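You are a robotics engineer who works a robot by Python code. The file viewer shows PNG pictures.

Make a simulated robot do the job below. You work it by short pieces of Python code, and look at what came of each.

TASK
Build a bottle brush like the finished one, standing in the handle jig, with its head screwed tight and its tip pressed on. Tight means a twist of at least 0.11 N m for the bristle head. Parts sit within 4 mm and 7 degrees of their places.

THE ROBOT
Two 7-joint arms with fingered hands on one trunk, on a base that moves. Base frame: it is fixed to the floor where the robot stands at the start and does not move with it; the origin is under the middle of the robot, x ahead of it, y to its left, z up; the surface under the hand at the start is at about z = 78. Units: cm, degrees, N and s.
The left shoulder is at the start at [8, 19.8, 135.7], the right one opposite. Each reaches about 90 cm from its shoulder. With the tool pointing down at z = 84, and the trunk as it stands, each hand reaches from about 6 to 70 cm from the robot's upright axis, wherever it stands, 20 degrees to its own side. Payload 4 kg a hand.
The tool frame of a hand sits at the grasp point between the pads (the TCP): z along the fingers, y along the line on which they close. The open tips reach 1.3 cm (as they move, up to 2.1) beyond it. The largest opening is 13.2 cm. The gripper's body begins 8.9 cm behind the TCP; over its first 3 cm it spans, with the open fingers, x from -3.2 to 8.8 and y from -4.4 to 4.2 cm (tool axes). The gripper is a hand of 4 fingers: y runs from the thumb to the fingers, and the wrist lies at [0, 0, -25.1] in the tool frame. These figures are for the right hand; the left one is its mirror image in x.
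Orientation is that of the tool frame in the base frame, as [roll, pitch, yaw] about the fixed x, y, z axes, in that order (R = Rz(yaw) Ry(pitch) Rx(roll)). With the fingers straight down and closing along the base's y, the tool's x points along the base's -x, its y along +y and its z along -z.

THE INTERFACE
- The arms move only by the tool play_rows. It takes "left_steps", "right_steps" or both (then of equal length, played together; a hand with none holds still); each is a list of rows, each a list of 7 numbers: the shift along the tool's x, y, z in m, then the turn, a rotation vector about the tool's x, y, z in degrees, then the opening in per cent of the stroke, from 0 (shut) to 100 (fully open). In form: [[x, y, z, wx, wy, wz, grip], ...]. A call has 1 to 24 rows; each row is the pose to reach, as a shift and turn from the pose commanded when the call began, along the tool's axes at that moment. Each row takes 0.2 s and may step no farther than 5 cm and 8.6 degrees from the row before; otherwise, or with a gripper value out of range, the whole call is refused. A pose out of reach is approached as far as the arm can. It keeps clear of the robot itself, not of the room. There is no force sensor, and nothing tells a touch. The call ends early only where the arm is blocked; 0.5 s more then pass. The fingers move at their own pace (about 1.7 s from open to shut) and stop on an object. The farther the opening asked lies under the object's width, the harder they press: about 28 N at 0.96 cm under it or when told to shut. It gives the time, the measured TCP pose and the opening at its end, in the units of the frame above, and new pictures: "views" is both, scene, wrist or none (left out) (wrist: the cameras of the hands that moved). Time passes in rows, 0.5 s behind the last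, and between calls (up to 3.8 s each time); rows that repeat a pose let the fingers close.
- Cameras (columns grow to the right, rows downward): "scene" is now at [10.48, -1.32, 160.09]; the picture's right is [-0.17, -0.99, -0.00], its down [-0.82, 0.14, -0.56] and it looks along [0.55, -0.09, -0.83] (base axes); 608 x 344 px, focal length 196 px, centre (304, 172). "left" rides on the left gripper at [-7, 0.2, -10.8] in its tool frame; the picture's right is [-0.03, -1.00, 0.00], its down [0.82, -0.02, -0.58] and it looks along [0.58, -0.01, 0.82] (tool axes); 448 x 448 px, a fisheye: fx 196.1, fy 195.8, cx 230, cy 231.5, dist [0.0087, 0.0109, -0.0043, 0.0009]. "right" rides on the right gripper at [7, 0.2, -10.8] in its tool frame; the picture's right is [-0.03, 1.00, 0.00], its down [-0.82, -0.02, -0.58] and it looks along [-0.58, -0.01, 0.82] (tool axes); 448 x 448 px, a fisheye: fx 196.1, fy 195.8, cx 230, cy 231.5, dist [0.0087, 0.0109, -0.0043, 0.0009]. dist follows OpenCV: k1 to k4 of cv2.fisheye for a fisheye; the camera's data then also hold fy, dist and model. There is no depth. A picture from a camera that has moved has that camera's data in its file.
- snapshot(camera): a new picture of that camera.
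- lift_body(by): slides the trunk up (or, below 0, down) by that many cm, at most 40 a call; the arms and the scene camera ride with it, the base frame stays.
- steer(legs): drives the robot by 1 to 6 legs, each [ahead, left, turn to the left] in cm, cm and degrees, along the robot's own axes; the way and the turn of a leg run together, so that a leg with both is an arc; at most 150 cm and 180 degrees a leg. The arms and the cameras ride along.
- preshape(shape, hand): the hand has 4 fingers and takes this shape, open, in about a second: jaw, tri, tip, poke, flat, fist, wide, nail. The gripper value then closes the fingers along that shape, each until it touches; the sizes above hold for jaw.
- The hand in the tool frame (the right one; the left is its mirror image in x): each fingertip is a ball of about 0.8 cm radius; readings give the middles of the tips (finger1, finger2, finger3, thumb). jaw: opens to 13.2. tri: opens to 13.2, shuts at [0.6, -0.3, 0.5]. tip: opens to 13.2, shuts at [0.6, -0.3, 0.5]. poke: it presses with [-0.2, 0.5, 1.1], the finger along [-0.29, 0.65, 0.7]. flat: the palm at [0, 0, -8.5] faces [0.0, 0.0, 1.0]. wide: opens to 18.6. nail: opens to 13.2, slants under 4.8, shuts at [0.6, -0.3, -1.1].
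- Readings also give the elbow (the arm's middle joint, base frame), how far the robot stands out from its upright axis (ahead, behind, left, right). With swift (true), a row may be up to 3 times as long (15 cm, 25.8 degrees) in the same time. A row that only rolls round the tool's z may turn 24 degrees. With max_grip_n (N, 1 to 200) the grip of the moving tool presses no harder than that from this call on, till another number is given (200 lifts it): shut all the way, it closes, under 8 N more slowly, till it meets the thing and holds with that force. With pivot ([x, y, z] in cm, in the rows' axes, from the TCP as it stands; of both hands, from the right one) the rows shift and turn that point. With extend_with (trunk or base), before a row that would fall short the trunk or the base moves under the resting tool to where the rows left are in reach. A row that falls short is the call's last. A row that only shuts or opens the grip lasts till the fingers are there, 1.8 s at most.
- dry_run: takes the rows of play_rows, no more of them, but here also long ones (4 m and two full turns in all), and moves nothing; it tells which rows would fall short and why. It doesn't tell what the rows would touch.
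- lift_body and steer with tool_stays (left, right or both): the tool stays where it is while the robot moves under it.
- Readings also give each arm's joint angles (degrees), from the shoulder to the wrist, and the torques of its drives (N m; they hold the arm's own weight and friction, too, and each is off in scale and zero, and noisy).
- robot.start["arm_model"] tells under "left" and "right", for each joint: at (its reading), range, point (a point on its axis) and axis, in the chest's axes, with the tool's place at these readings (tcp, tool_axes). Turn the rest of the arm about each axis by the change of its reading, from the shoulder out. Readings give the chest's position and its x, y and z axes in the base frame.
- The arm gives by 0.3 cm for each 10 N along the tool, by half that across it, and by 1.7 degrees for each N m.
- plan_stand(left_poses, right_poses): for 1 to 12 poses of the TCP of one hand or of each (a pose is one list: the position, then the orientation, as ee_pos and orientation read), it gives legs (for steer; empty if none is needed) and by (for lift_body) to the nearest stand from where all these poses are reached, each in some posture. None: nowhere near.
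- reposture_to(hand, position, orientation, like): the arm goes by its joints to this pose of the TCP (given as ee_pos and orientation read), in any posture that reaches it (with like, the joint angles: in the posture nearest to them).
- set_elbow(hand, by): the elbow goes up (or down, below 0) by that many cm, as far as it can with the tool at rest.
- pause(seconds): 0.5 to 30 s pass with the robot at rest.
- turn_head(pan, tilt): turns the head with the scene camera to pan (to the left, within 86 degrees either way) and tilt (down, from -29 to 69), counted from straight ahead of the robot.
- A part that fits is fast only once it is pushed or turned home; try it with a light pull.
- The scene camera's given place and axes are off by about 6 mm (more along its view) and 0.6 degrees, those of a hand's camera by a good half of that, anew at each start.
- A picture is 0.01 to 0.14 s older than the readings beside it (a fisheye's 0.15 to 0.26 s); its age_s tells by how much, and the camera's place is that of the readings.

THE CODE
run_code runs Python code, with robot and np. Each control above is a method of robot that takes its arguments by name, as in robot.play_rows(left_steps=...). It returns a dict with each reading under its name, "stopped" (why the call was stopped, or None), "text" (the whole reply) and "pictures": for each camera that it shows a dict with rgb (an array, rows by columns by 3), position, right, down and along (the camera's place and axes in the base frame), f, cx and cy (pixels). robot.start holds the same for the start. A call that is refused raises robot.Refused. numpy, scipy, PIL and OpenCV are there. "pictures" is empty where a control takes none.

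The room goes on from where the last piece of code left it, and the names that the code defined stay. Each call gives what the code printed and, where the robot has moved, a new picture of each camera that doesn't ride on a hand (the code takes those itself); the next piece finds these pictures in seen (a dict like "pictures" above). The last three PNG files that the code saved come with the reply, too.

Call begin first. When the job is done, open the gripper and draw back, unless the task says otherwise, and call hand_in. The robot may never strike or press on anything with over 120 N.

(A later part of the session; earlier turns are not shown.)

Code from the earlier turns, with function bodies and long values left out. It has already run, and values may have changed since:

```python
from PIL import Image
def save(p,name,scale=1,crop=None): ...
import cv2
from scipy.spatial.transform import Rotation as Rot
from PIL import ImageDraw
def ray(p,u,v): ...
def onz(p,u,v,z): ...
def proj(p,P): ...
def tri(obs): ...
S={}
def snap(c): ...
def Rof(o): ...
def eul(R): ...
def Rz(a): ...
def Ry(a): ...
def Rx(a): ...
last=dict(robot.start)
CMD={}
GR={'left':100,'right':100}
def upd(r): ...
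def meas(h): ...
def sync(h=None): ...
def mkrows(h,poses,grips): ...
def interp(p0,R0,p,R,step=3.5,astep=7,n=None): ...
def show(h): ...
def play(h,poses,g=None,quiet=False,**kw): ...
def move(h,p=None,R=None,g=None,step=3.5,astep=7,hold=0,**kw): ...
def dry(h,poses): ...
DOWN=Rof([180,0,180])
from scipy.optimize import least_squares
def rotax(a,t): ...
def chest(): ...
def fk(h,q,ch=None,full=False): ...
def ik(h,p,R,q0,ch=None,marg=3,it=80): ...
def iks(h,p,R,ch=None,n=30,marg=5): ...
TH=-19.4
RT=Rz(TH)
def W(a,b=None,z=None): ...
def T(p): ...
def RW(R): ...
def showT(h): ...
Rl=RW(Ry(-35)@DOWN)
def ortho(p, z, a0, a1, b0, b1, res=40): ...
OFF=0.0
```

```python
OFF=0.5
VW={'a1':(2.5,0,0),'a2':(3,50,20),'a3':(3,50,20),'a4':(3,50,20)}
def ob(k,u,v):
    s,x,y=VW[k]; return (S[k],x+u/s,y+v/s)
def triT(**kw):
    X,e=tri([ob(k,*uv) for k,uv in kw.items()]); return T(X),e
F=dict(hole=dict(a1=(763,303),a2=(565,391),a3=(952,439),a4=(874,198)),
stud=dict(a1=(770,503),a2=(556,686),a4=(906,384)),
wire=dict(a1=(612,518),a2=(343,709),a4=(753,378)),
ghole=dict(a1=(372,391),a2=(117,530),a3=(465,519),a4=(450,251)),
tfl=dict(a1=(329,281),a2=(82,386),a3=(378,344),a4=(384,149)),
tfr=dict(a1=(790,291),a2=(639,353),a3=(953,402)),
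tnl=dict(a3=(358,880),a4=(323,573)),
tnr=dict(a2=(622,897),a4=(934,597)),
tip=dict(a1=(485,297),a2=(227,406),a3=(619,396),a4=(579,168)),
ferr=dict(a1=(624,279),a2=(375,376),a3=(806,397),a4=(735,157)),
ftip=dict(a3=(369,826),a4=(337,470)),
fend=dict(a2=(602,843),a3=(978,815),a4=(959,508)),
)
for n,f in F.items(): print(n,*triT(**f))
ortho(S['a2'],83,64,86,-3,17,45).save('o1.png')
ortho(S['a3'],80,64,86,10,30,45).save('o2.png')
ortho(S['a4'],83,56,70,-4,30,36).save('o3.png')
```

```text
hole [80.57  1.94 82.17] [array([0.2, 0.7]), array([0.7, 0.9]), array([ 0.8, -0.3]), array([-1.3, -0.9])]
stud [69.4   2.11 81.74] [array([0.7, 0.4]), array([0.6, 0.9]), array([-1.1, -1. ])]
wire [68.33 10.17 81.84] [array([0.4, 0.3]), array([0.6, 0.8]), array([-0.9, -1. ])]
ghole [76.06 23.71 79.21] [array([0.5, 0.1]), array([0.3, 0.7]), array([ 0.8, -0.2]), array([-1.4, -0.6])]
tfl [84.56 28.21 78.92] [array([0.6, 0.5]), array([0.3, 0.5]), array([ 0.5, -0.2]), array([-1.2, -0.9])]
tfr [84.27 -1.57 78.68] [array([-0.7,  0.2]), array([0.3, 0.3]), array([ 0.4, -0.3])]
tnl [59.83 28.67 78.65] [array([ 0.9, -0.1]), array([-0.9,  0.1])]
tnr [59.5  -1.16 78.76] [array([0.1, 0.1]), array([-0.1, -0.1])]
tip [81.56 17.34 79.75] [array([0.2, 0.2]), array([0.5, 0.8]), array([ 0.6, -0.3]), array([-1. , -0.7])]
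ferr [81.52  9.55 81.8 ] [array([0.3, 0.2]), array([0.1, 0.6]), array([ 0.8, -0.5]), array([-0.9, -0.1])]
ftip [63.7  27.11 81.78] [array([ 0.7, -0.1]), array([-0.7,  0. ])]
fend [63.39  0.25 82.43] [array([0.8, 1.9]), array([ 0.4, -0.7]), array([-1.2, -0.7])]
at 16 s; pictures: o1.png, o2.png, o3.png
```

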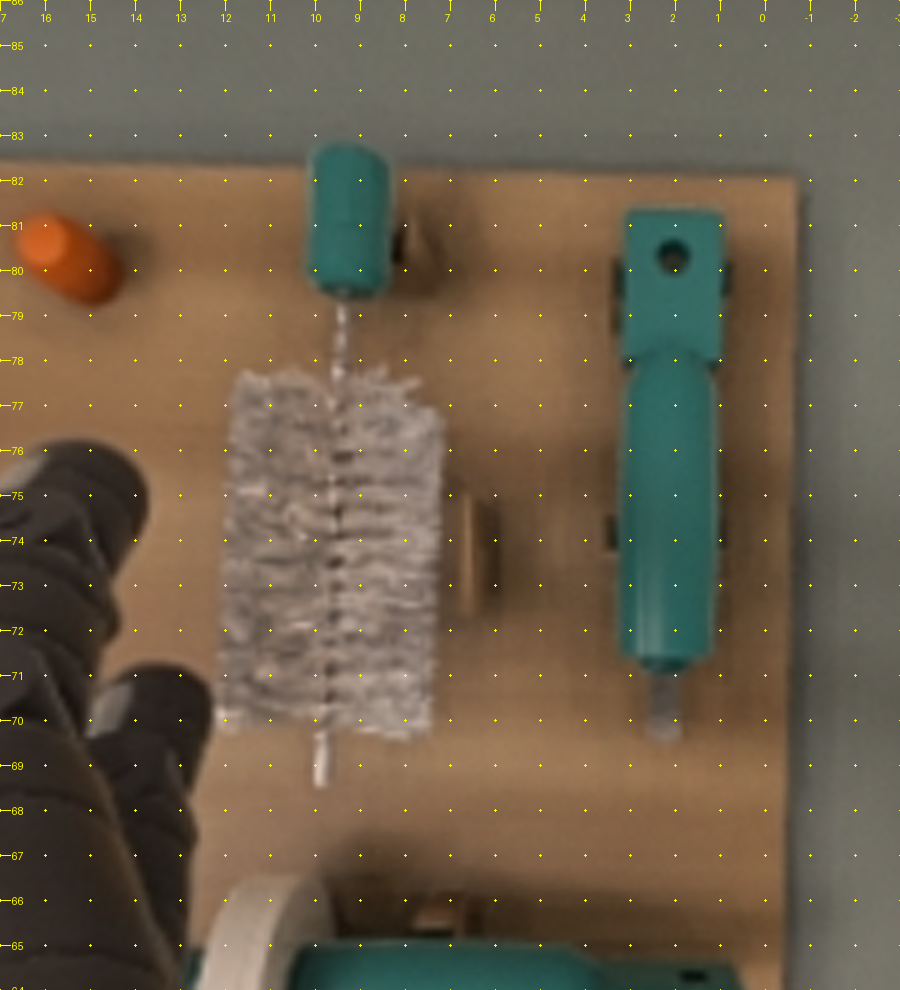

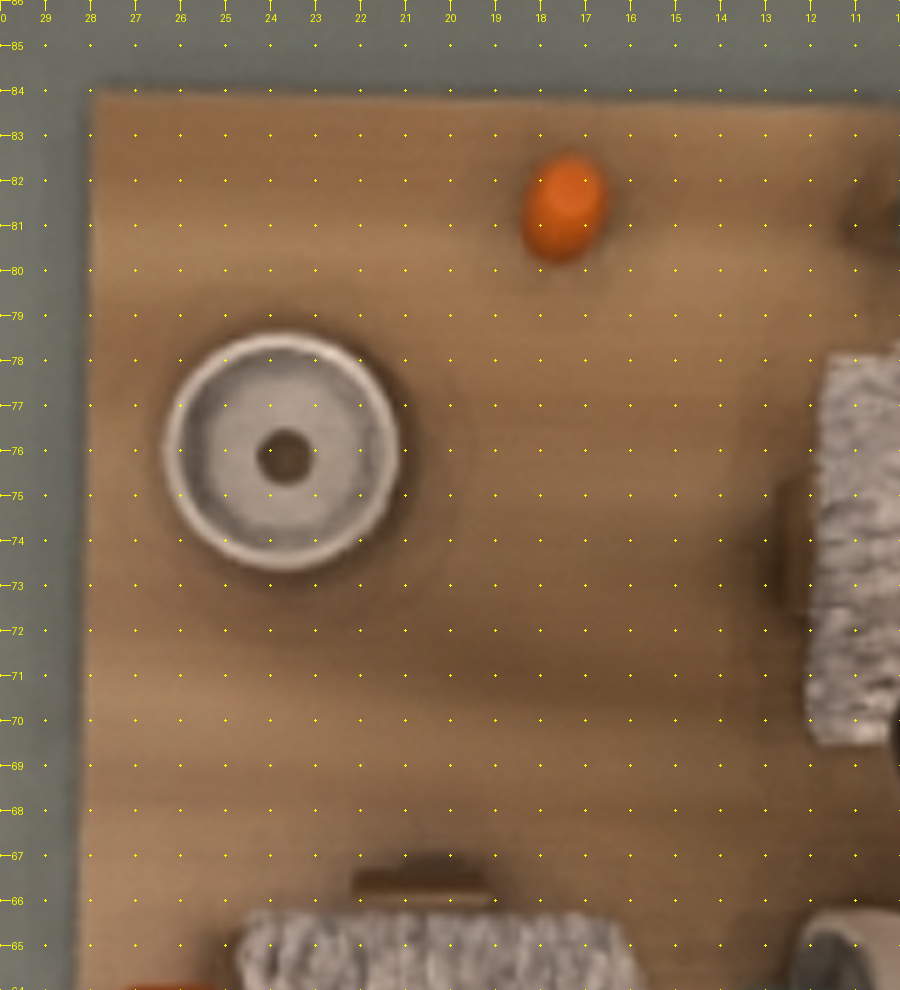

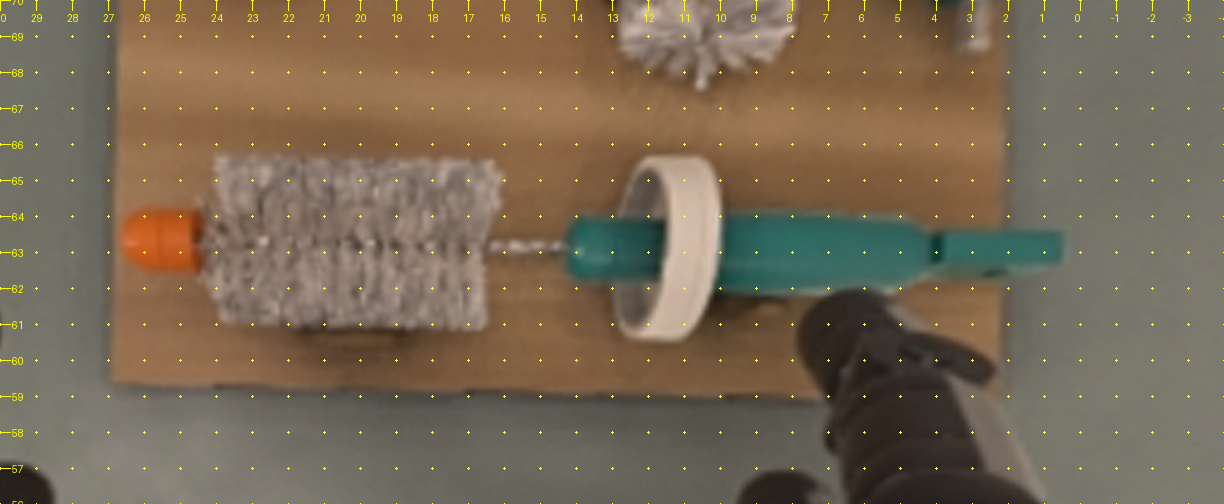

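```python
def persp(p,C,half=4,res=60,up=None):
    # virtual pinhole view centred on world point C; scale res px/cm at C
    o=np.array(p['position']); d=C-o; L=np.linalg.norm(d); d/=L
    upv=np.array([0,0,1.]) if up is None else up
    r=np.cross(d,upv); r/=np.linalg.norm(r); dn=np.cross(d,r)
    hx,hy=(half,half) if np.isscalar(half) else half
    xs=(np.arange(int(2*hx*res))+.5)/res-hx; ys=(np.arange(int(2*hy*res))+.5)/res-hy
    X,Y=np.meshgrid(xs,ys); P=C+X[...,None]*r+Y[...,None]*dn
    uv=proj(p,P).astype(np.float32)
    im=cv2.remap(p['rgb'].astype(np.uint8),uv[...,0]-OFF,uv[...,1]-OFF,cv2.INTER_CUBIC)
    return dict(rgb=im,position=o,right=r,down=dn,along=d,f=res*L,cx=hx*res,cy=hy*res)
def montage(ims,name):
    ims=[Image.fromarray(i['rgb']) if isinstance(i,dict) else i for i in ims]
    M=Image.new('RGB',(sum(i.width for i in ims),max(i.height for i in ims))); x=0
    for i in ims: M.paste(i,(x,0)); x+=i.width
    M.save(name)
J=W(46.7,-13.7,82)
move('right',W(46.7,-13.7,88),RW(DOWN)); S['j1']=snap('right')
move('right',W(53.7,-13.7,86),RW(DOWN)); S['j2']=snap('right')
move('right',W(46.7,-13.7,88),RW(Rz(80)@DOWN)); S['j3']=snap('right')
move('right',W(46.7,-13.7,88),RW(Rz(-80)@DOWN)); S['j4']=snap('right')
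V={k:persp(S[k],J,4,70,up=W(1,0,0)) for k in ['j1','j2','j3','j4']}
montage([V['j1'],V['j2']],'m1.png'); montage([V['j3'],V['j4']],'m2.png'); save(S['j2'],'right.png',2)
```

```text
right t 18.1 pos [ 39.76 -28.31  88.2 ] ori [-180.    -0.1  160.6] open 13.2 err [0.26 0.12 0.2 ] [ 0.03  0.09 -0.  ] q [-8.6, -33.5, 58.7, 82.8, 127.3, 138.3, 45.9]
right t 19.1 pos [ 46.22 -30.68  86.08] ori [-180.    -0.4  160.5] open 13.2 err [0.12 0.08 0.08] [ 0.13  0.38 -0.1 ] q [-7.0, -16.4, 50.7, 70.3, 131.4, 132.5, 48.4]
right t 21.9 pos [ 39.6  -28.31  87.9 ] ori [-179.9    0.3 -119.3] open 13.2 err [ 0.1   0.12 -0.1 ] [ 0.21 -0.23  0.1 ] q [-8.4, -39.4, 68.3, 75.4, 132.3, 131.4, -29.5]
right t 27.1 pos [ 39.56 -28.34  87.98] ori [-179.9   -0.2   80.4] open 13.2 err [ 0.06  0.09 -0.02] [ 0.21  0.07 -0.2 ] q [-8.4, -23.2, 39.8, 96.0, 120.1, 148.0, 118.5]
at 27 s; pictures: scene, m1.png, m2.png, right.png
```

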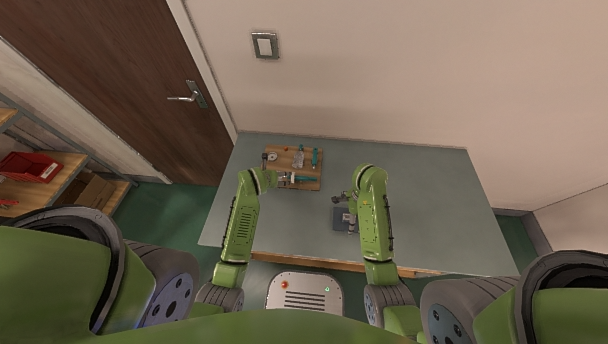

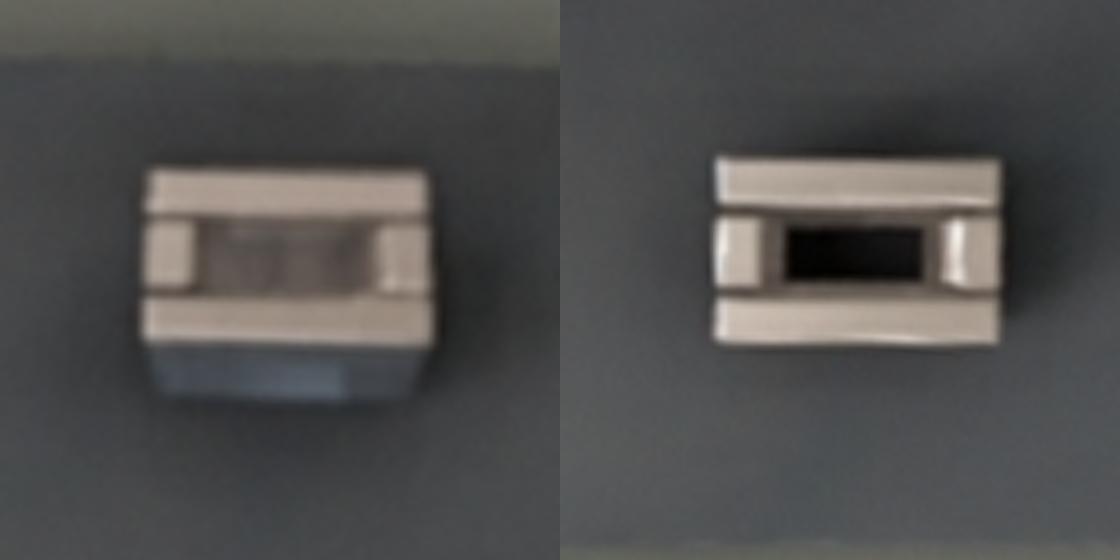

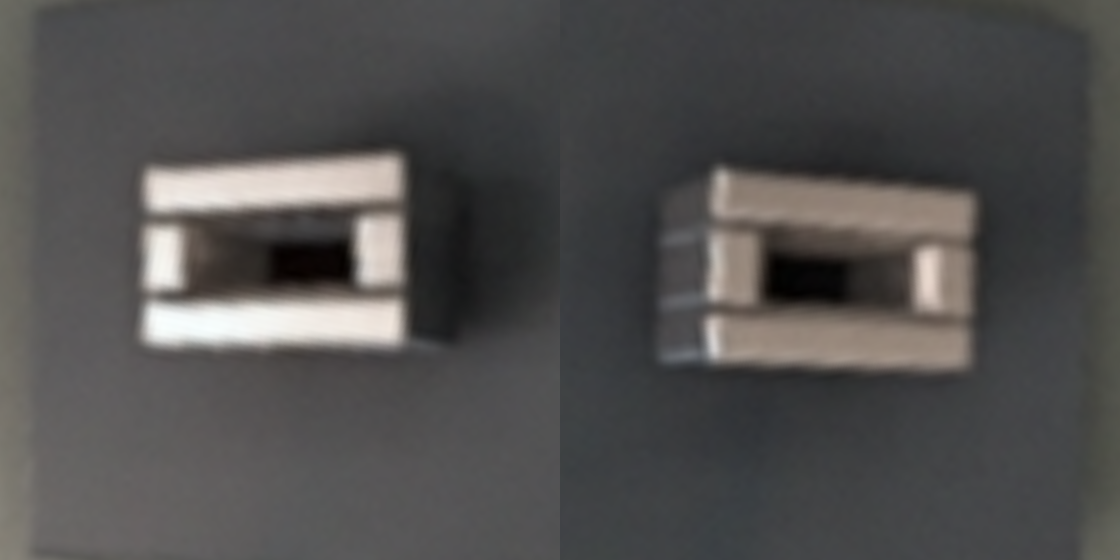

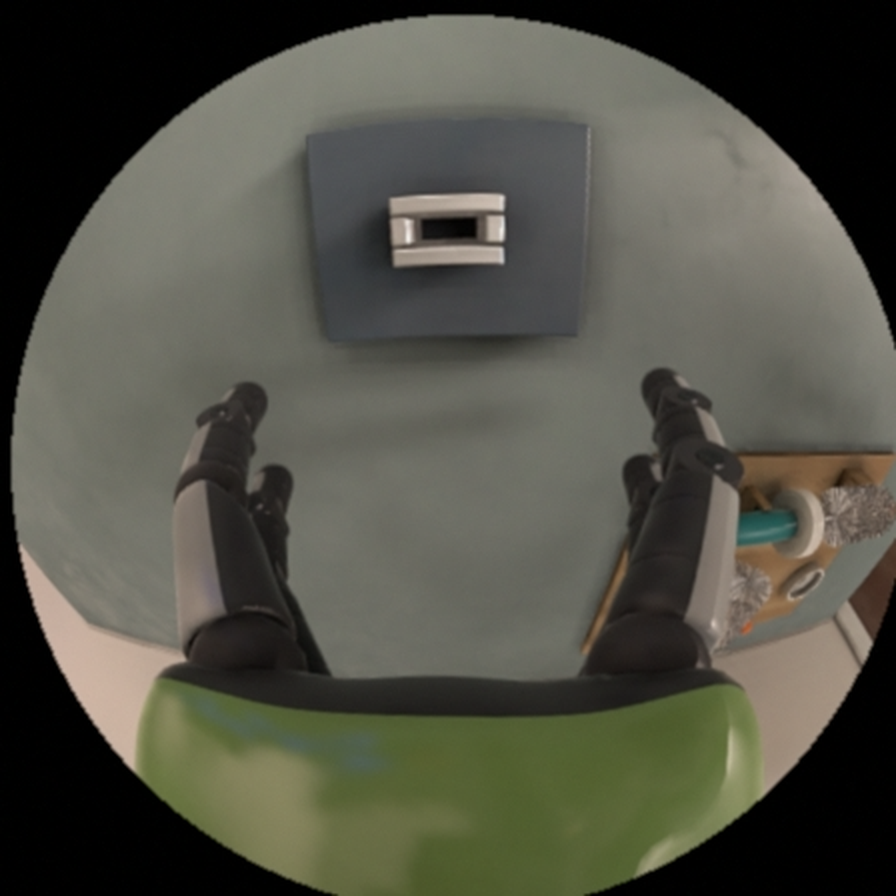

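```python
JC={'j1':[(148,170),(428,173),(434,343),(141,341)],'j2':[(155,158),(441,159),(439,343),(154,342)],'j3':[(143,167),(403,152),(405,347),(141,344)],'j4':[(153,168),(417,192),(412,369),(144,361)]}
for i in range(4):
    X,e=tri([(V[k],*JC[k][i]) for k in JC]); print(T(X),np.array(e).ravel()/7)
move('right',W(44,-32,95),RW(DOWN))
dry('left',[(W(50,5,92),Rl),(W(46.7,-13.7,88),RW(Rz(-40)@Ry(-30)@DOWN))])
```

```text
[ 48.31 -11.79  82.34] [ 0.06 -0.43 -1.73  0.96  1.11  0.83  0.81 -1.47]
[ 48.23 -15.78  82.48] [-0.39 -0.36 -1.43  1.59  1.07  1.11  1.03 -2.17]
[ 45.65 -15.76  82.36] [-0.51 -0.07 -1.6   1.74  1.14  0.74  1.11 -2.29]
[ 45.72 -11.74  82.22] [-0.39 -0.3  -1.9   1.11  1.33  0.76  1.13 -1.67]
right t 30.0 pos [ 30.92 -44.69  95.05] ori [179.6   0.  160.5] open 13.2 err [0.05 0.11 0.05] [ 0.38 -0.13 -0.1 ] q [26.3, -41.7, 78.4, 76.6, 118.9, 149.5, 2.4]
every row is in reach
left fingertips at the last pose, as now bent (base frame): [[46.7, -26.1, 88.5], [45.1, -23.4, 86.7], [32.3, -30.9, 86.6], [33.9, -33.6, 88.4]]
at 30 s; pictures: scene
```

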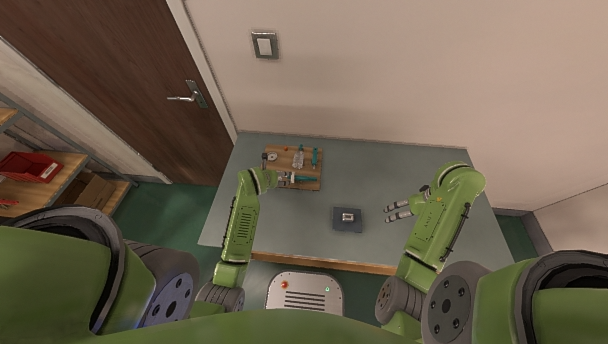

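```python
move('left',W(50,5,93),Rl,quiet=True)
move('left',W(46.7,-13.7,88),RW(Rz(-40)@Ry(-30)@DOWN)); S['k1']=snap('left')
for k,yaw,pit,pos in [('k2',0,0,(46.7,-13.7,88)),('k3',-90,0,(46.7,-13.7,88)),('k4',-175,0,(46.7,-13.7,88)),('k5',-175,0,(53,-13.7,86.5))]:
    tgt=(W(pos),RW(Rz(yaw)@Ry(-pit)@DOWN))
    r=robot.dry_run(left_steps=mkrows('left',[tgt],[100]))
    print(r['text'].split('\n')[0])
    if 'every row' in r['text']:
        move('left',*tgt); S[k]=snap('left')
for k in ['k1','k2','k3','k4','k5']:
    if k in S: V[k]=persp(S[k],J,4,70,up=W(1,0,0))
ks=[k for k in V if k[0]=='k']
montage([V[k] for k in ks[:2]],'m1.png'); montage([V[k] for k in ks[2:4]],'m2.png');montage([V[k] for k in ks[-1:]],'m3.png'); print(ks)
```

```text
left t 33.2 pos [ 39.29 -28.5   88.14] ori [179.9  29.6 120.5] open 13.2 err [-0.21 -0.07  0.14] [ 0.39  0.13 -0.05] q [-52.2, -18.1, 38.3, 86.3, 146.2, 92.6, -105.9]
every row is in reach
left t 35.4 pos [ 39.33 -28.48  87.92] ori [179.9  -0.2 160.3] open 13.2 err [-0.17 -0.05 -0.08] [ 0.16  0.16 -0.3 ] q [-48.9, 5.1, 40.3, 58.7, 132.0, 131.3, -89.2]
every row is in reach
left t 39.1 pos [ 39.39 -28.21  87.99] ori [-179.7   -0.3   70.6] open 13.2 err [-0.11  0.22 -0.01] [0.38 0.18 0.  ] q [-48.7, -0.1, 54.6, 42.9, 138.5, 121.1, -172.9]
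left hand would fall short: row 1 (row 1: joint 4, 7 at its end (1 is at the shoulder); short by 0.2 cm and 74.0 degrees; another posture of the arm reaches the last pose; with extend_with the robot looks for a place from which the rows are in reach)
left hand would fall short: row 1 (row 1: joint 4, 7 at its end (1 is at the shoulder); short by 5.7 cm and 75.0 degrees; another posture of the arm reaches the last pose; with extend_with the robot looks for a place from which the rows are in reach)
['k1', 'k2', 'k3']
at 39 s; pictures: scene, m1.png, m2.png, m3.png
```

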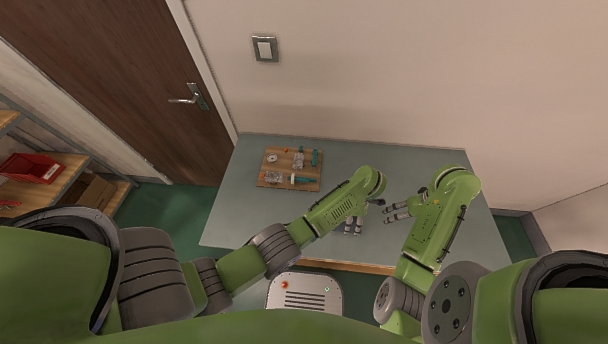

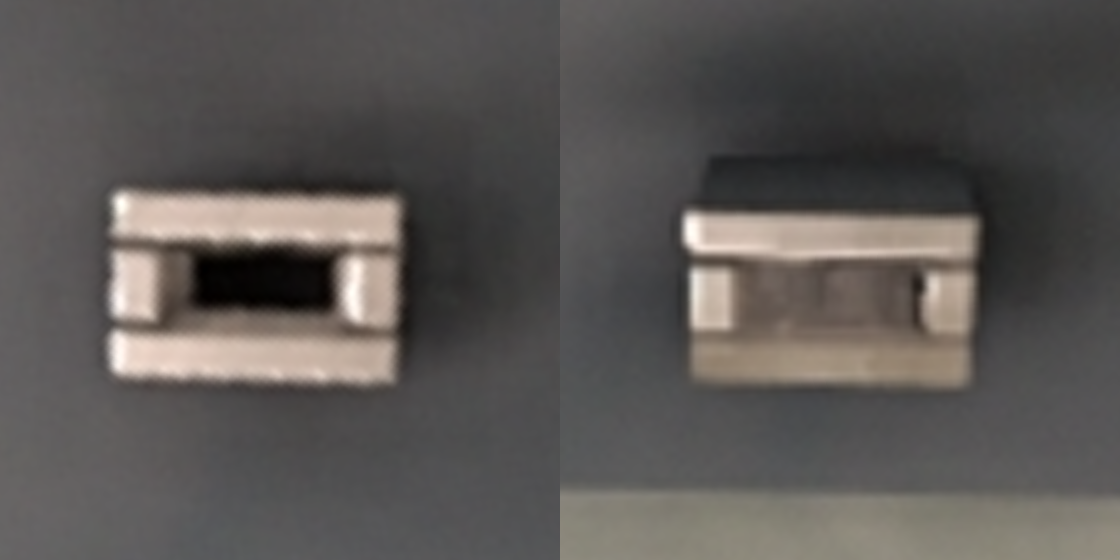

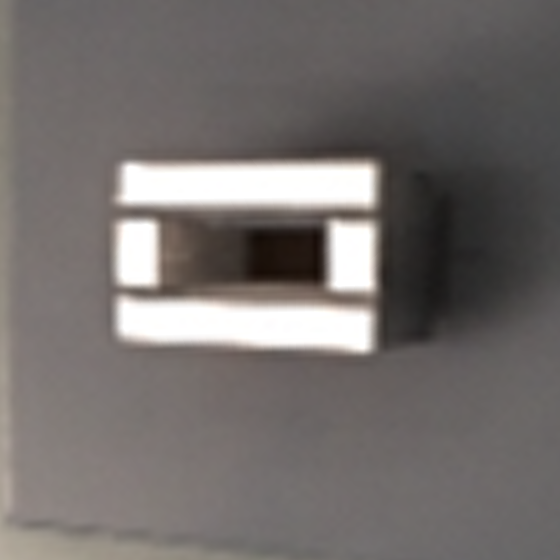

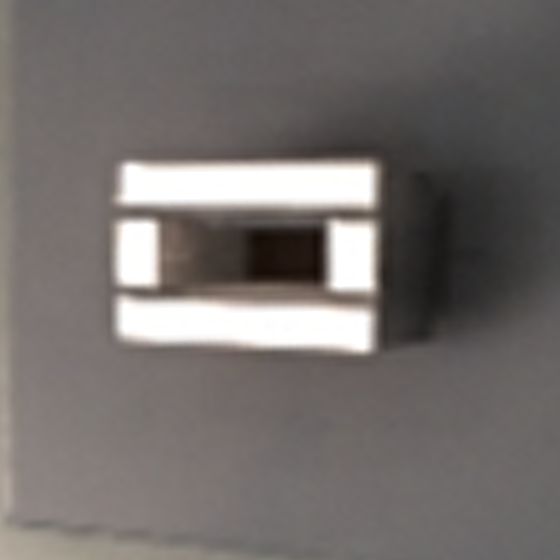

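```python
move('left',W(46,-12,89),RW(Rz(0)@DOWN),quiet=True)
for k,yaw,pit,pos in [('k4',90,0,(46.7,-13.7,88)),('k5',170,0,(46.7,-13.7,88)),('k6',170,0,(50,-9,86.5))]:
    tgt=(W(pos),RW(Rz(yaw)@Ry(-pit)@DOWN))
    r=robot.dry_run(left_steps=mkrows('left',[tgt],[100]))
    print(r['text'].split('\n')[0])
    if 'every row' in r['text']:
        move('left',*tgt); S[k]=snap('left');V[k]=persp(S[k],J,4,70,up=W(1,0,0))
montage([V[k] for k in ['k4','k5']],'m1.png'); montage([V['k6']],'m2.png'); save(S['k6'],'left.png',2)
```

```text
every row is in reach
left t 45.1 pos [ 39.36 -28.4   87.99] ori [ 179.7    0.1 -109.3] open 13.2 err [-0.14  0.03 -0.01] [0.19 0.25 0.1 ] q [-48.8, 8.3, 31.5, 64.5, 131.9, 131.7, 0.9]
every row is in reach
left t 47.8 pos [ 39.34 -28.29  88.1 ] ori [-179.6    0.   -29.4] open 13.2 err [-0.16  0.14  0.1 ] [ 0.35 -0.2  -0.  ] q [-48.9, 12.2, 22.0, 72.1, 129.2, 135.2, 78.4]
every row is in reach
left t 48.7 pos [ 44.09 -25.02  86.63] ori [-179.9    0.1  -29.6] open 13.2 err [-0.08  0.08  0.13] [ 0.14  0.04 -0.2 ] q [-41.8, 10.3, 21.5, 73.0, 131.4, 132.4, 73.1]
at 49 s; pictures: scene, m1.png, m2.png, left.png
```

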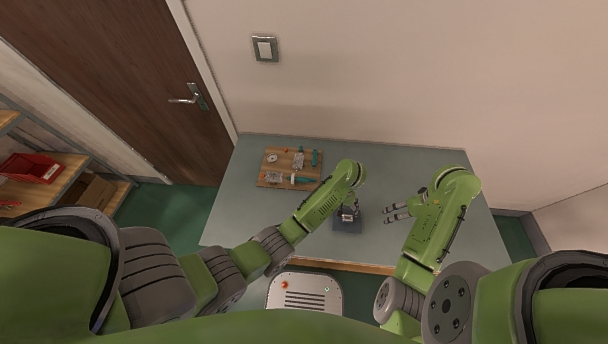

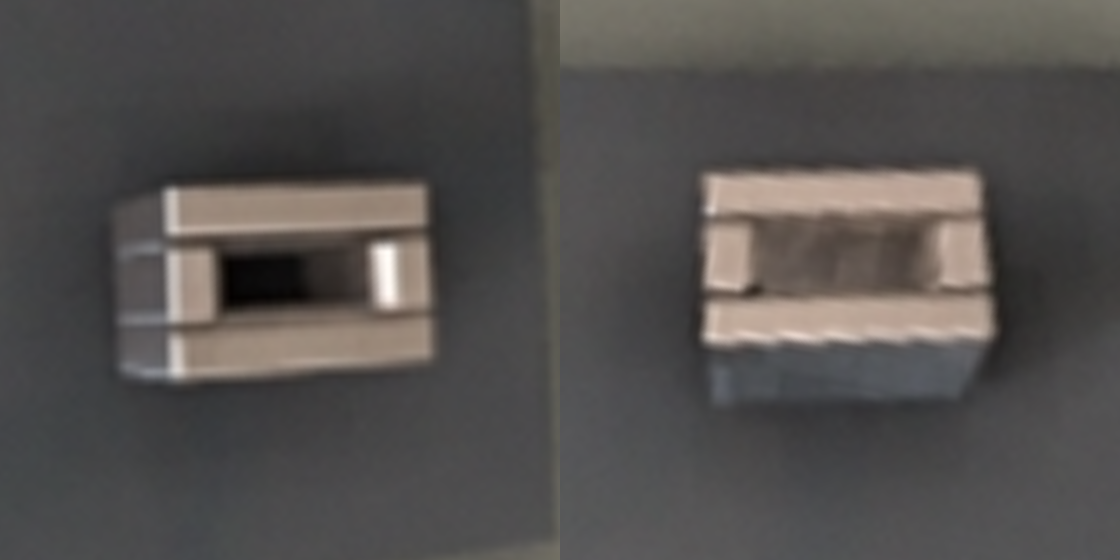

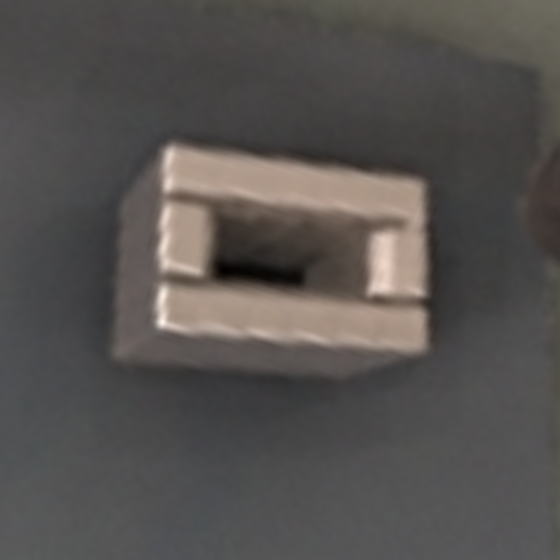

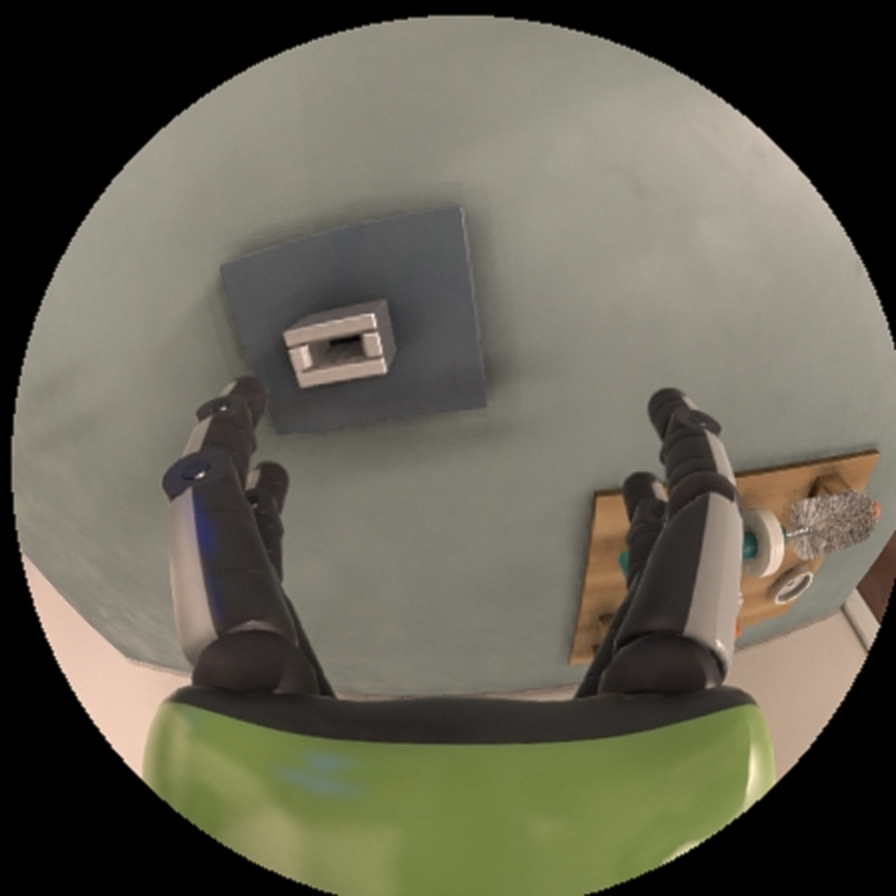

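```python
JC.update(k1=[(110,189),(403,194),(399,383),(109,380)],k2=[(122,210),(421,214),(411,386),(131,383)],k3=[(116,161),(380,158),(377,354),(114,339)],
k4=[(164,186),(429,182),(436,358),(169,380)],k5=[(143,173),(420,171),(436,339),(141,345)],k6=[(165,143),(428,179),(429,352),(155,329)])
OBS=[]  # (view key, cam, feature, u, v)
for k in JC:
    for i,(u,v) in enumerate(JC[k]):
        P=V[k]['position']+10*ray(V[k],u,v); uv=proj(S[k],P)
        OBS.append((k,'right' if k[0]=='j' else 'left','J%d'%i,*uv))
for n in ['hole','stud','wire','ghole','tfl','tfr','tnl','tnr','tip','ferr']:
    for k,uv in F[n].items():
        _,u,v=ob(k,*uv); OBS.append((k,'left',n,u,v))
OBS+= [('k6','left','tnr',595/2,492/2),('k6','left','tnl',878/2,451/2),('k6','left','tfr',569/2,663/2),
('k6','left','P0',486/2,406/2),('k6','left','P1',277/2,434/2),('k6','left','P2',221/2,268/2),('k6','left','P3',463/2,206/2),
('j2','right','P0',577/2,335/2),('j2','right','P1',329/2,341/2),('j2','right','P2',307/2,136/2),('j2','right','P3',590/2,125/2),('j2','right','tfr',583/2,652/2)]
def corr(p,x):
    q=dict(p); C=np.array([p['right'],p['down'],p['along']]).T
    q['position']=np.array(p['position'])+C@x[:3]; C2=C@Rot.from_rotvec(x[3:6],degrees=True).as_matrix()
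    q['right'],q['down'],q['along']=C2.T; return q
def BA(OBS):
    feats=sorted({o[2] for o in OBS}); views=sorted({o[0] for o in OBS}); cam={o[0]:o[1] for o in OBS}
    X0=[tri([(S[o[0]],o[3],o[4]) for o in OBS if o[2]==f])[0] for f in feats]
    x0=np.r_[np.zeros(12),np.zeros(6*len(views)),np.ravel(X0)]
    def res(x):
        c={'left':x[:6],'right':x[6:12]}; vv=x[12:12+6*len(views)].reshape(-1,6); X=x[12+6*len(views):].reshape(-1,3)
        ps={k:corr(S[k],c[cam[k]]+vv[i]) for i,k in enumerate(views)}
        r=[(proj(ps[o[0]],X[feats.index(o[2])])-o[3:5])/0.35 for o in OBS]
        return np.r_[np.ravel(r),x[:12]/np.tile([.25,.25,.3,.35,.35,.35],2),(vv/[.04,.04,.04,.08,.08,.08]).ravel()]
    s=least_squares(res,x0); x=s.x
    cov=np.linalg.inv(s.jac.T@s.jac)
    print('rms',np.sqrt(np.mean(s.fun[:2*len(OBS)]**2))*.35,'left',x[:6],'right',x[6:12],'sd',np.sqrt(np.diag(cov))[:12])
    print('view',x[12:12+6*len(views)].reshape(-1,6).std(0))
    X=x[12+6*len(views):].reshape(-1,3)
    return {'left':x[:6],'right':x[6:12]},{f:T(X[i]) for i,f in enumerate(feats)}
CAL,PT=BA(OBS)
for f in PT: print(f,PT[f])
```

```text
rms 0.39079263145677334 left [ 0.09 -0.29 -0.12 -0.11  0.12  0.11] right [ 0.21 -0.14 -0.33 -0.43 -0.22  0.38] sd [0.05 0.07 0.11 0.14 0.13 0.11 0.08 0.08 0.11 0.19 0.23 0.2 ]
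view [0.04 0.05 0.03 0.07 0.08 0.07]
J0 [ 48.21 -11.62  82.27]
J1 [ 48.17 -15.7   82.33]
J2 [ 45.53 -15.68  82.33]
J3 [ 45.56 -11.6   82.25]
P0 [51.89 -7.82 79.33]
P1 [ 51.71 -19.75  79.25]
P2 [ 41.89 -19.54  79.25]
P3 [41.99 -7.57 79.27]
ferr [81.81  9.39 81.77]
ghole [76.37 23.63 79.12]
hole [80.83  1.78 82.22]
stud [69.64  1.95 81.69]
tfl [84.92 28.14 78.79]
tfr [84.46 -1.78 78.75]
tip [81.87 17.2  79.69]
tnl [60.13 28.6  78.78]
tnr [59.59 -1.41 78.47]
wire [68.58 10.06 81.78]
at 49 s; pictures: none, as the robot has not moved
```

```python
def snap(c):
    r=robot.snapshot(camera=c); p=r['pictures'][c]
    return corr(p,CAL[c]) if c in CAL else p
SC={k:corr(S[k],CAL['right' if k[0]=='j' else 'left']) for k in S}
def chz(dz):
    cp,cR=chest(); return (cp+[0,0,dz],cR)
HF={'right':np.array([[0,0,1],[0,-1,0],[1,0,0.]]),'left':np.array([[0,0,1],[0,1,0],[-1,0,0.]])}
def test(name,h,p,R,dzs=(0,),n=12):
    for dz in dzs:
        so=iks(h,W(p),RW(R),chz(dz),n=n,marg=3)
        print(name,h,'dz',dz,len(so),[np.round(q).astype(int).tolist() for q in so[:4]])
test('hgrasp','right',(74.4,1.9,82.2),DOWN,(-10,-15,-20,-25))
test('hins','right',(46.87,-13.65,87),HF['right'],(0,-10,-20))
test('top','right',(46.87,-13.65,109),DOWN,(0,7))
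test('top','left',(46.87,-13.65,109),DOWN,(0,7))
test('top','right',(46.87,-13.65,104),DOWN,(0,7))
test('top','left',(46.87,-13.65,104),DOWN,(0,7))
test('tip','left',(81.87,17.2,79.7),Ry(-10)@DOWN,(-15,-20,-25))
```

```text
hgrasp right dz -10 8 [[-19, 69, -5, 15, 151, 95, 80], [-19, 71, -14, 25, 30, -99, -41], [-19, 70, -5, 14, 28, -95, -42], [-19, 73, -17, 25, 30, -98, -41]]
hgrasp right dz -15 8 [[-19, 70, -18, 45, 40, -118, -31], [-19, 61, 0, 35, 39, -117, -32], [-19, 58, 17, 15, 35, -108, -36], [-19, 62, -2, 36, 140, 118, 69]]
hgrasp right dz -20 8 [[-19, 61, 2, 41, 133, 130, 62], [-19, 56, 17, 27, 43, -124, -28], [-19, 56, 25, 15, 40, -118, -31], [-19, 73, -22, 53, 48, -131, -23]]
hgrasp right dz -25 5 [[-19, 62, 6, 41, 54, -141, -16], [-19, 60, 14, 34, 52, -138, -19], [-19, 59, 33, 7, 138, 121, 67], [-19, 58, 27, 17, 46, -128, -25]]
hins right dz 0 5 [[-39, -27, -16, 100, 41, 57, 31], [-39, -27, -16, 100, 41, 57, 31], [-39, -26, -17, 101, 41, 57, 31], [-39, -26, -17, 100, 41, 57, 31]]
hins right dz -10 9 [[-39, -34, -19, 126, 57, 49, 14], [-39, -41, -5, 119, 57, 49, 14], [-39, -59, 28, 100, 53, 50, 18], [-39, -41, -4, 119, 57, 49, 14]]
hins right dz -20 5 [[-39, -62, 23, 125, -84, -45, -161], [-39, -62, 22, 125, 72, 45, -4], [-39, -45, -8, 142, 76, 45, -9], [-39, -56, 13, 130, 74, 45, -7]]
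top right dz 0 0 []
top right dz 7 0 []
top left dz 0 4 [[-48, 4, 87, 26, 71, -161, -150], [-48, 3, 91, 20, 65, -154, -157], [-48, 4, 87, 27, 72, -161, -150], [-48, 4, 87, 27, 109, 161, -113]]
top left dz 7 2 [[-48, 3, 65, 49, 70, -160, -151], [-48, -2, 88, 22, 129, 136, -93]]
top right dz 0 0 []
top right dz 7 3 [[-9, -39, 75, 80, 69, -158, -12], [-9, -48, 89, 69, 124, 143, 42], [-9, -38, 73, 81, 109, 160, 28]]
top left dz 0 5 [[-48, 2, 73, 42, 110, 159, -111], [-48, 2, 74, 41, 111, 158, -110], [-48, 1, 76, 39, 114, 155, -108], [-48, 1, 78, 36, 64, -153, -157]]
top left dz 7 1 [[-48, 9, 41, 67, 110, 159, -111]]
tip left dz -15 5 [[-4, 64, -6, 34, 29, -97, 123], [-4, 88, -23, 8, 20, -74, 115], [-4, 63, -5, 33, 150, 96, -115], [-4, 60, 12, 13, 25, -88, 120]]
tip left dz -20 4 [[-4, 72, -23, 51, 35, -110, 129], [-4, 55, 22, 15, 30, -99, 124], [-4, 55, 22, 16, 30, -100, 124], [-4, 57, 26, 5, 151, 94, -114]]
tip left dz -25 6 [[-4, 60, 6, 40, 39, -119, 134], [-4, 74, -23, 56, 40, -120, 135], [-4, 68, -11, 52, 41, -121, 135], [-4, 56, 31, 8, 147, 104, -119]]
at 49 s; pictures: none, as the robot has not moved
```

```python
def go(h,p=None,R=None,**kw):
    # table-frame move with a dry run first
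    p0,R0=CMD[h]
    P=p0 if p is None else W(p); RR=R0 if R is None else RW(R)
    r=robot.dry_run(**{h+'_steps':mkrows(h,[(P,RR)],[GR[h]])})
    if 'every row' not in r['text']:
        raise RuntimeError(r['text'])
    r=move(h,P,RR,**kw)
    if r['stopped']: raise RuntimeError('stopped')
    return r
go('left',(50,10,93),Rz(85)@DOWN)
go('left',(52,25,95),DOWN)
go('left',(55,28,105),Ry(-60)@DOWN)
go('right',(58,-14,92),Rz(45)@DOWN)
go('right',(70,-7,83),Rz(90)@DOWN)
S['s1']=snap('right')
v=persp(S['s1'],W(75,3,81.5),(10,7),55); Image.fromarray(v['rgb']).save('m1.png')
```

```text
left t 51.8 pos [50.44 -6.98 93.1 ] ori [ 180.    -0.2 -114.3] open 13.2 err [-0.04  0.2   0.1 ] [-0.18  0.08  0.1 ] q [-18.2, -24.5, 61.8, 75.1, 120.5, 147.4, -46.4]
left t 55.3 pos [57.26  6.39 94.92] ori [179.7  -0.2 160.5] open 13.2 err [-0.09  0.08 -0.08] [ 0.35  0.09 -0.1 ] q [5.8, -34.2, 85.2, 55.9, 128.4, 136.3, -147.3]
Traceback (most recent call last):
  File "code17", line 14, in <module>
    go('left',(55,28,105),Ry(-60)@DOWN)
    ~~^^^^^^^^^^^^^^^^^^^^^^^^^^^^^^^^^
  File "code17", line 8, in go
    raise RuntimeError(r['text'])
RuntimeError: left hand would fall short: row 1 (row 1: joint 5 at its end (1 is at the shoulder); short by 1.9 cm and 11.0 degrees; another posture of the arm reaches the last pose; with extend_with the robot looks for a place from which the rows are in reach)
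left fingertips at the last pose, as now bent (base frame): [[64.9, 14.7, 106.4], [63.2, 15.3, 103.3], [58.2, 1.4, 103.2], [59.9, 0.7, 106.4]]
at 55 s; pictures: scene
```

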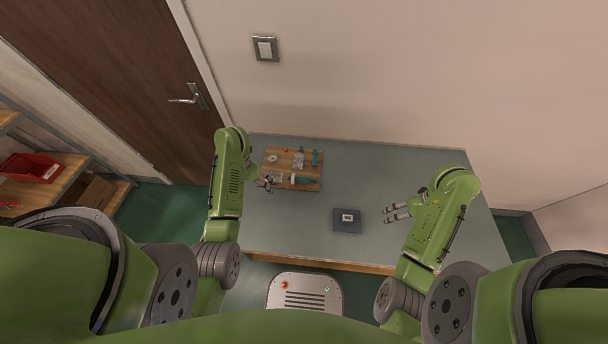

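```python
go('left',(56,36,104),Rz(25)@Ry(-42)@DOWN)
go('right',(58,-14,92),Rz(45)@DOWN)
go('right',(70,-7,83),Rz(90)@DOWN)
S['s1']=snap('right')
v=persp(S['s1'],W(75,3,81.5),(10,7),55); Image.fromarray(v['rgb']).save('m1.png')
```

```text
left t 57.6 pos [ 64.94  15.3  104.25] ori [-179.9   42.  -175. ] open 13.2 err [ 0.16 -0.05  0.25] [-0.07 -0.01 -0.67] q [17.2, -38.9, 60.8, 104.0, 143.7, 101.3, -115.4]
right t 59.6 pos [ 50.15 -32.2   92.12] ori [-179.8   -0.2 -154.4] open 13.2 err [0.09 0.27 0.12] [-0.27  0.09  0.  ] q [-6.2, -11.4, 63.0, 56.7, 126.8, 138.6, -1.9]
right t 61.6 pos [ 63.77 -29.58  83.  ] ori [ 179.8   -0.2 -109.5] open 13.2 err [0.07 0.27 0.  ] [-0.12  0.26 -0.1 ] q [-12.0, 33.2, 23.3, 27.6, 148.4, 101.6, -19.4]
at 62 s; pictures: scene, m1.png
```

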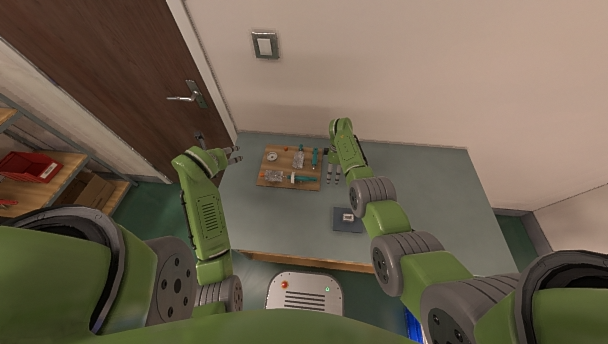

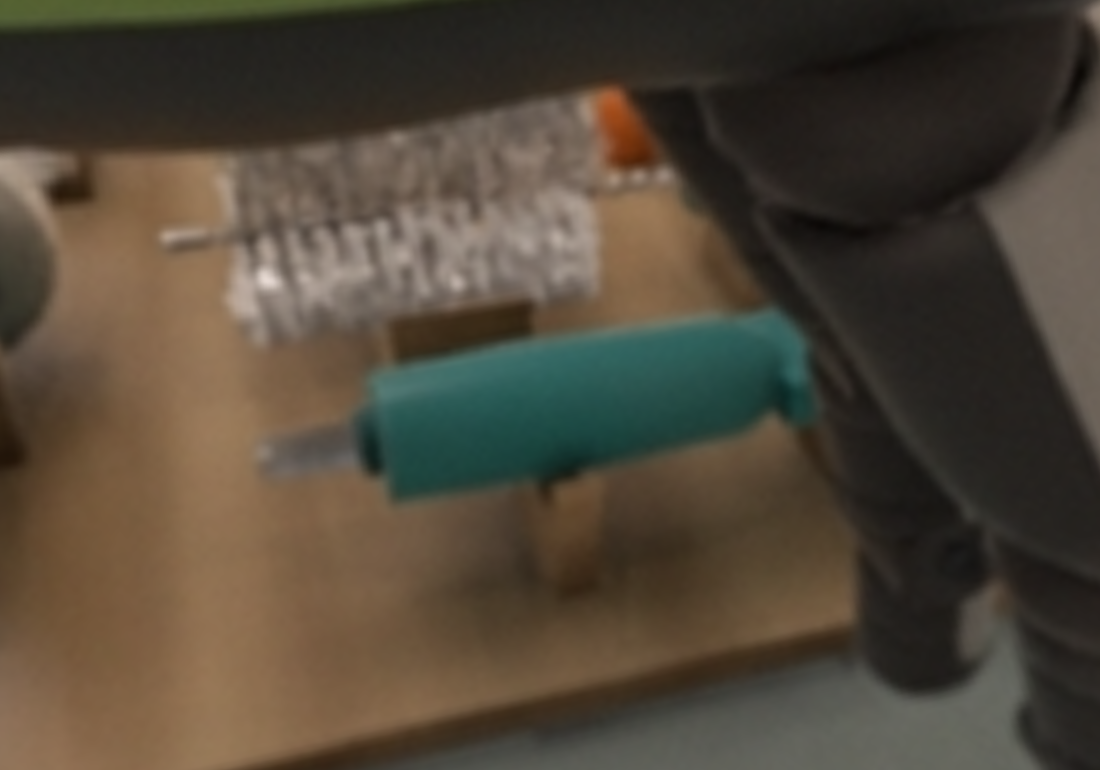

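```python
Xc,e=tri([(v,532,303),(SC['a2'],*proj(S['a2'],W(75.1,6.55,83)))]); print('bristle cradle far',T(Xc),e)
Xc,e=tri([(v,390,320),(SC['a2'],*proj(S['a2'],W(72.3,6.55,83)))]); print('bristle cradle near',T(Xc),e)
Xc,e=tri([(v,560,470),(SC['a2'],*proj(S['a2'],W(74.2,0.9,83)))]); print('handle cradle',T(Xc),e)
go('right',(64,-7,90),Rz(45)@DOWN)
go('right',(64,-2,90),DOWN)
r=upd(robot.lift_body(by=-14,tool_stays='right')); print(r['text']); sync('left')
show('right')
```

```text
bristle cradle far [75.76  6.78 80.91] [array([-1.1,  0.2]), array([ 0. , -0.2])]
bristle cradle near [72.69  6.76 81.07] [array([-3.2,  0.3]), array([ 0.1, -0.5])]
handle cradle [74.55  0.62 81.49] [array([ 6.7, -1.2]), array([-0.2,  1. ])]
right t 63.4 pos [ 58.11 -27.81  90.01] ori [-179.9    0.2 -154.7] open 13.2 err [0.07 0.05 0.01] [-0.   -0.22 -0.3 ] q [-13.3, 9.5, 45.8, 47.4, 134.1, 128.2, 12.7]
right t 65.4 pos [ 59.95 -22.9   89.93] ori [-179.8    0.1  160.3] open 13.2 err [ 0.25  0.24 -0.07] [-0.22 -0.03 -0.3 ] q [-18.9, 16.1, 36.3, 50.2, 133.8, 128.6, 63.1]
time: 69.5
left_ee_pos: [64.75, 15.48, 96.76]
left_orientation: [179.9, 41.9, -174.4]
left_opening: 13.2
left_shape: jaw
left_fingertips: [[-1.77, 7.34, 0.5], [1.88, 7.36, 0.44], [1.87, -7.36, 0.56], [-1.85, -7.36, 0.49]]
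left_joint angles: [17.0, -35.6, 53.6, 107.2, 143.5, 100.5, -114.5]
left_joint torques: [-1.62, 4.91, 10.24, 5.61, 0.11, -0.69, 0.15]
left_elbow: [20.96, 14.6, 100.94]
right_ee_pos: [59.85, -22.9, 90.06]
right_orientation: [-179.9, 0.1, 160.4]
right_opening: 13.2
right_shape: jaw
right_fingertips: [[1.74, 7.33, 0.46], [-1.78, 7.37, 0.55], [-1.76, -7.39, 0.57], [1.83, -7.44, 0.5]]
right_joint angles: [-18.9, 15.0, 45.6, 49.7, 124.0, 142.6, 53.1]
right_joint torques: [0.58, 19.42, 10.95, 5.92, -0.07, 0.15, 0.06]
right_elbow: [29.95, -22.43, 108.06]
right hand out of reach, approached as far as the arm can: row 1
trunk travel left (down, up): [-70.4, 13.6]
robot x, y, heading: [7.96, -1.25, -19.4]
stands out: [62.1, 27.5, 43.2, 28.3]
chest position: [8.25, -1.13, 129.51]
chest axes: [[0.943, -0.3327, -0.0019], [0.3327, 0.943, -0.0006], [0.002, -0.0001, 1.0]]
head pan, tilt: [5.0, 58.1]
right t 69.5 pos [ 59.85 -22.9   90.06] ori [-179.9    0.1  160.4] open 13.2 err [0.15 0.24 0.06] [-0.13 -0.06 -0.2 ] q [-18.9, 15.0, 45.6, 49.7, 124.0, 142.6, 53.1]
at 70 s; pictures: scene
```

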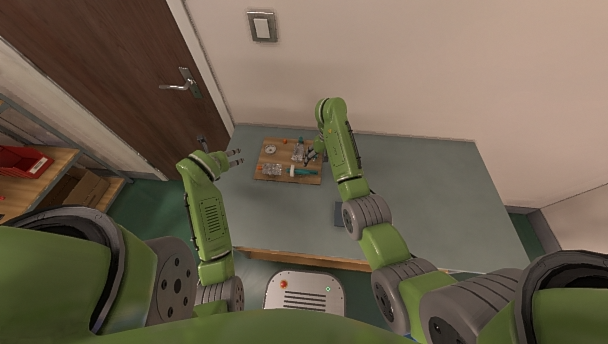

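```python
print(r['stopped'])
dry('right',[(W(70,1.9,89),RW(DOWN)),(W(74.5,1.9,88),RW(DOWN)),(W(74.5,1.9,82),RW(DOWN))])
```

```text
None
right hand would fall short: row 3 (row 3: the arm is stretched; short by 2.9 cm and 0.0 degrees; the last pose is in reach with the trunk moved by -5.0 cm; with extend_with the robot looks for a place from which the rows are in reach)
right fingertips at the last pose, as now bent (base frame): [[71.7, -15.2, 81.6], [75.1, -16.4, 81.6], [70.1, -30.4, 81.6], [66.7, -29.2, 81.6]]
at 70 s; pictures: scene
```

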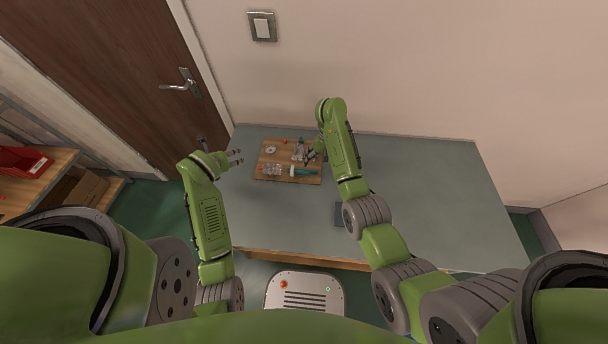

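```python
go('right',(71,1.9,95),DOWN,g=40)
r=upd(robot.lift_body(by=-7)); sync(); print(T(chest()[0])); showT('left'); showT('right')
go('right',(74.5,1.9,87),DOWN)
S['h1']=snap('right'); save(S['h1'],'right.png',2.5)
ortho(S['h1'],81.7,66,84,-4,10,55).save('o1.png')
print(last['right_fingertips'])
```

```text
right t 70.7 pos [ 67.59 -21.52  95.17] ori [-179.9   -0.1  160.6] open 7.67 err [-0.01  0.27  0.17] [-0.06  0.13  0.  ] q [-20.3, 41.9, 29.5, 35.5, 128.6, 136.3, 59.1]
[  8.23   1.7  122.47]
left T pos [56.09 36.09 89.85] T ori [ 179.9   42.  -154.9]
right T pos [71.04  2.05 88.35] T ori [-180.     0.   179.8]
right t 73.2 pos [ 70.84 -22.67  87.02] ori [-179.9   -0.1  160.4] open 5.33 err [-0.06  0.28  0.02] [-0.06  0.13 -0.2 ] q [-19.1, 56.5, 13.4, 29.4, 137.0, 123.3, 66.4]
[[1.79, 3.46, 0.51], [-1.79, 3.43, 0.48], [-1.72, -3.36, 0.56], [1.85, -3.38, 0.58]]
at 73 s; pictures: scene, right.png, o1.png
```

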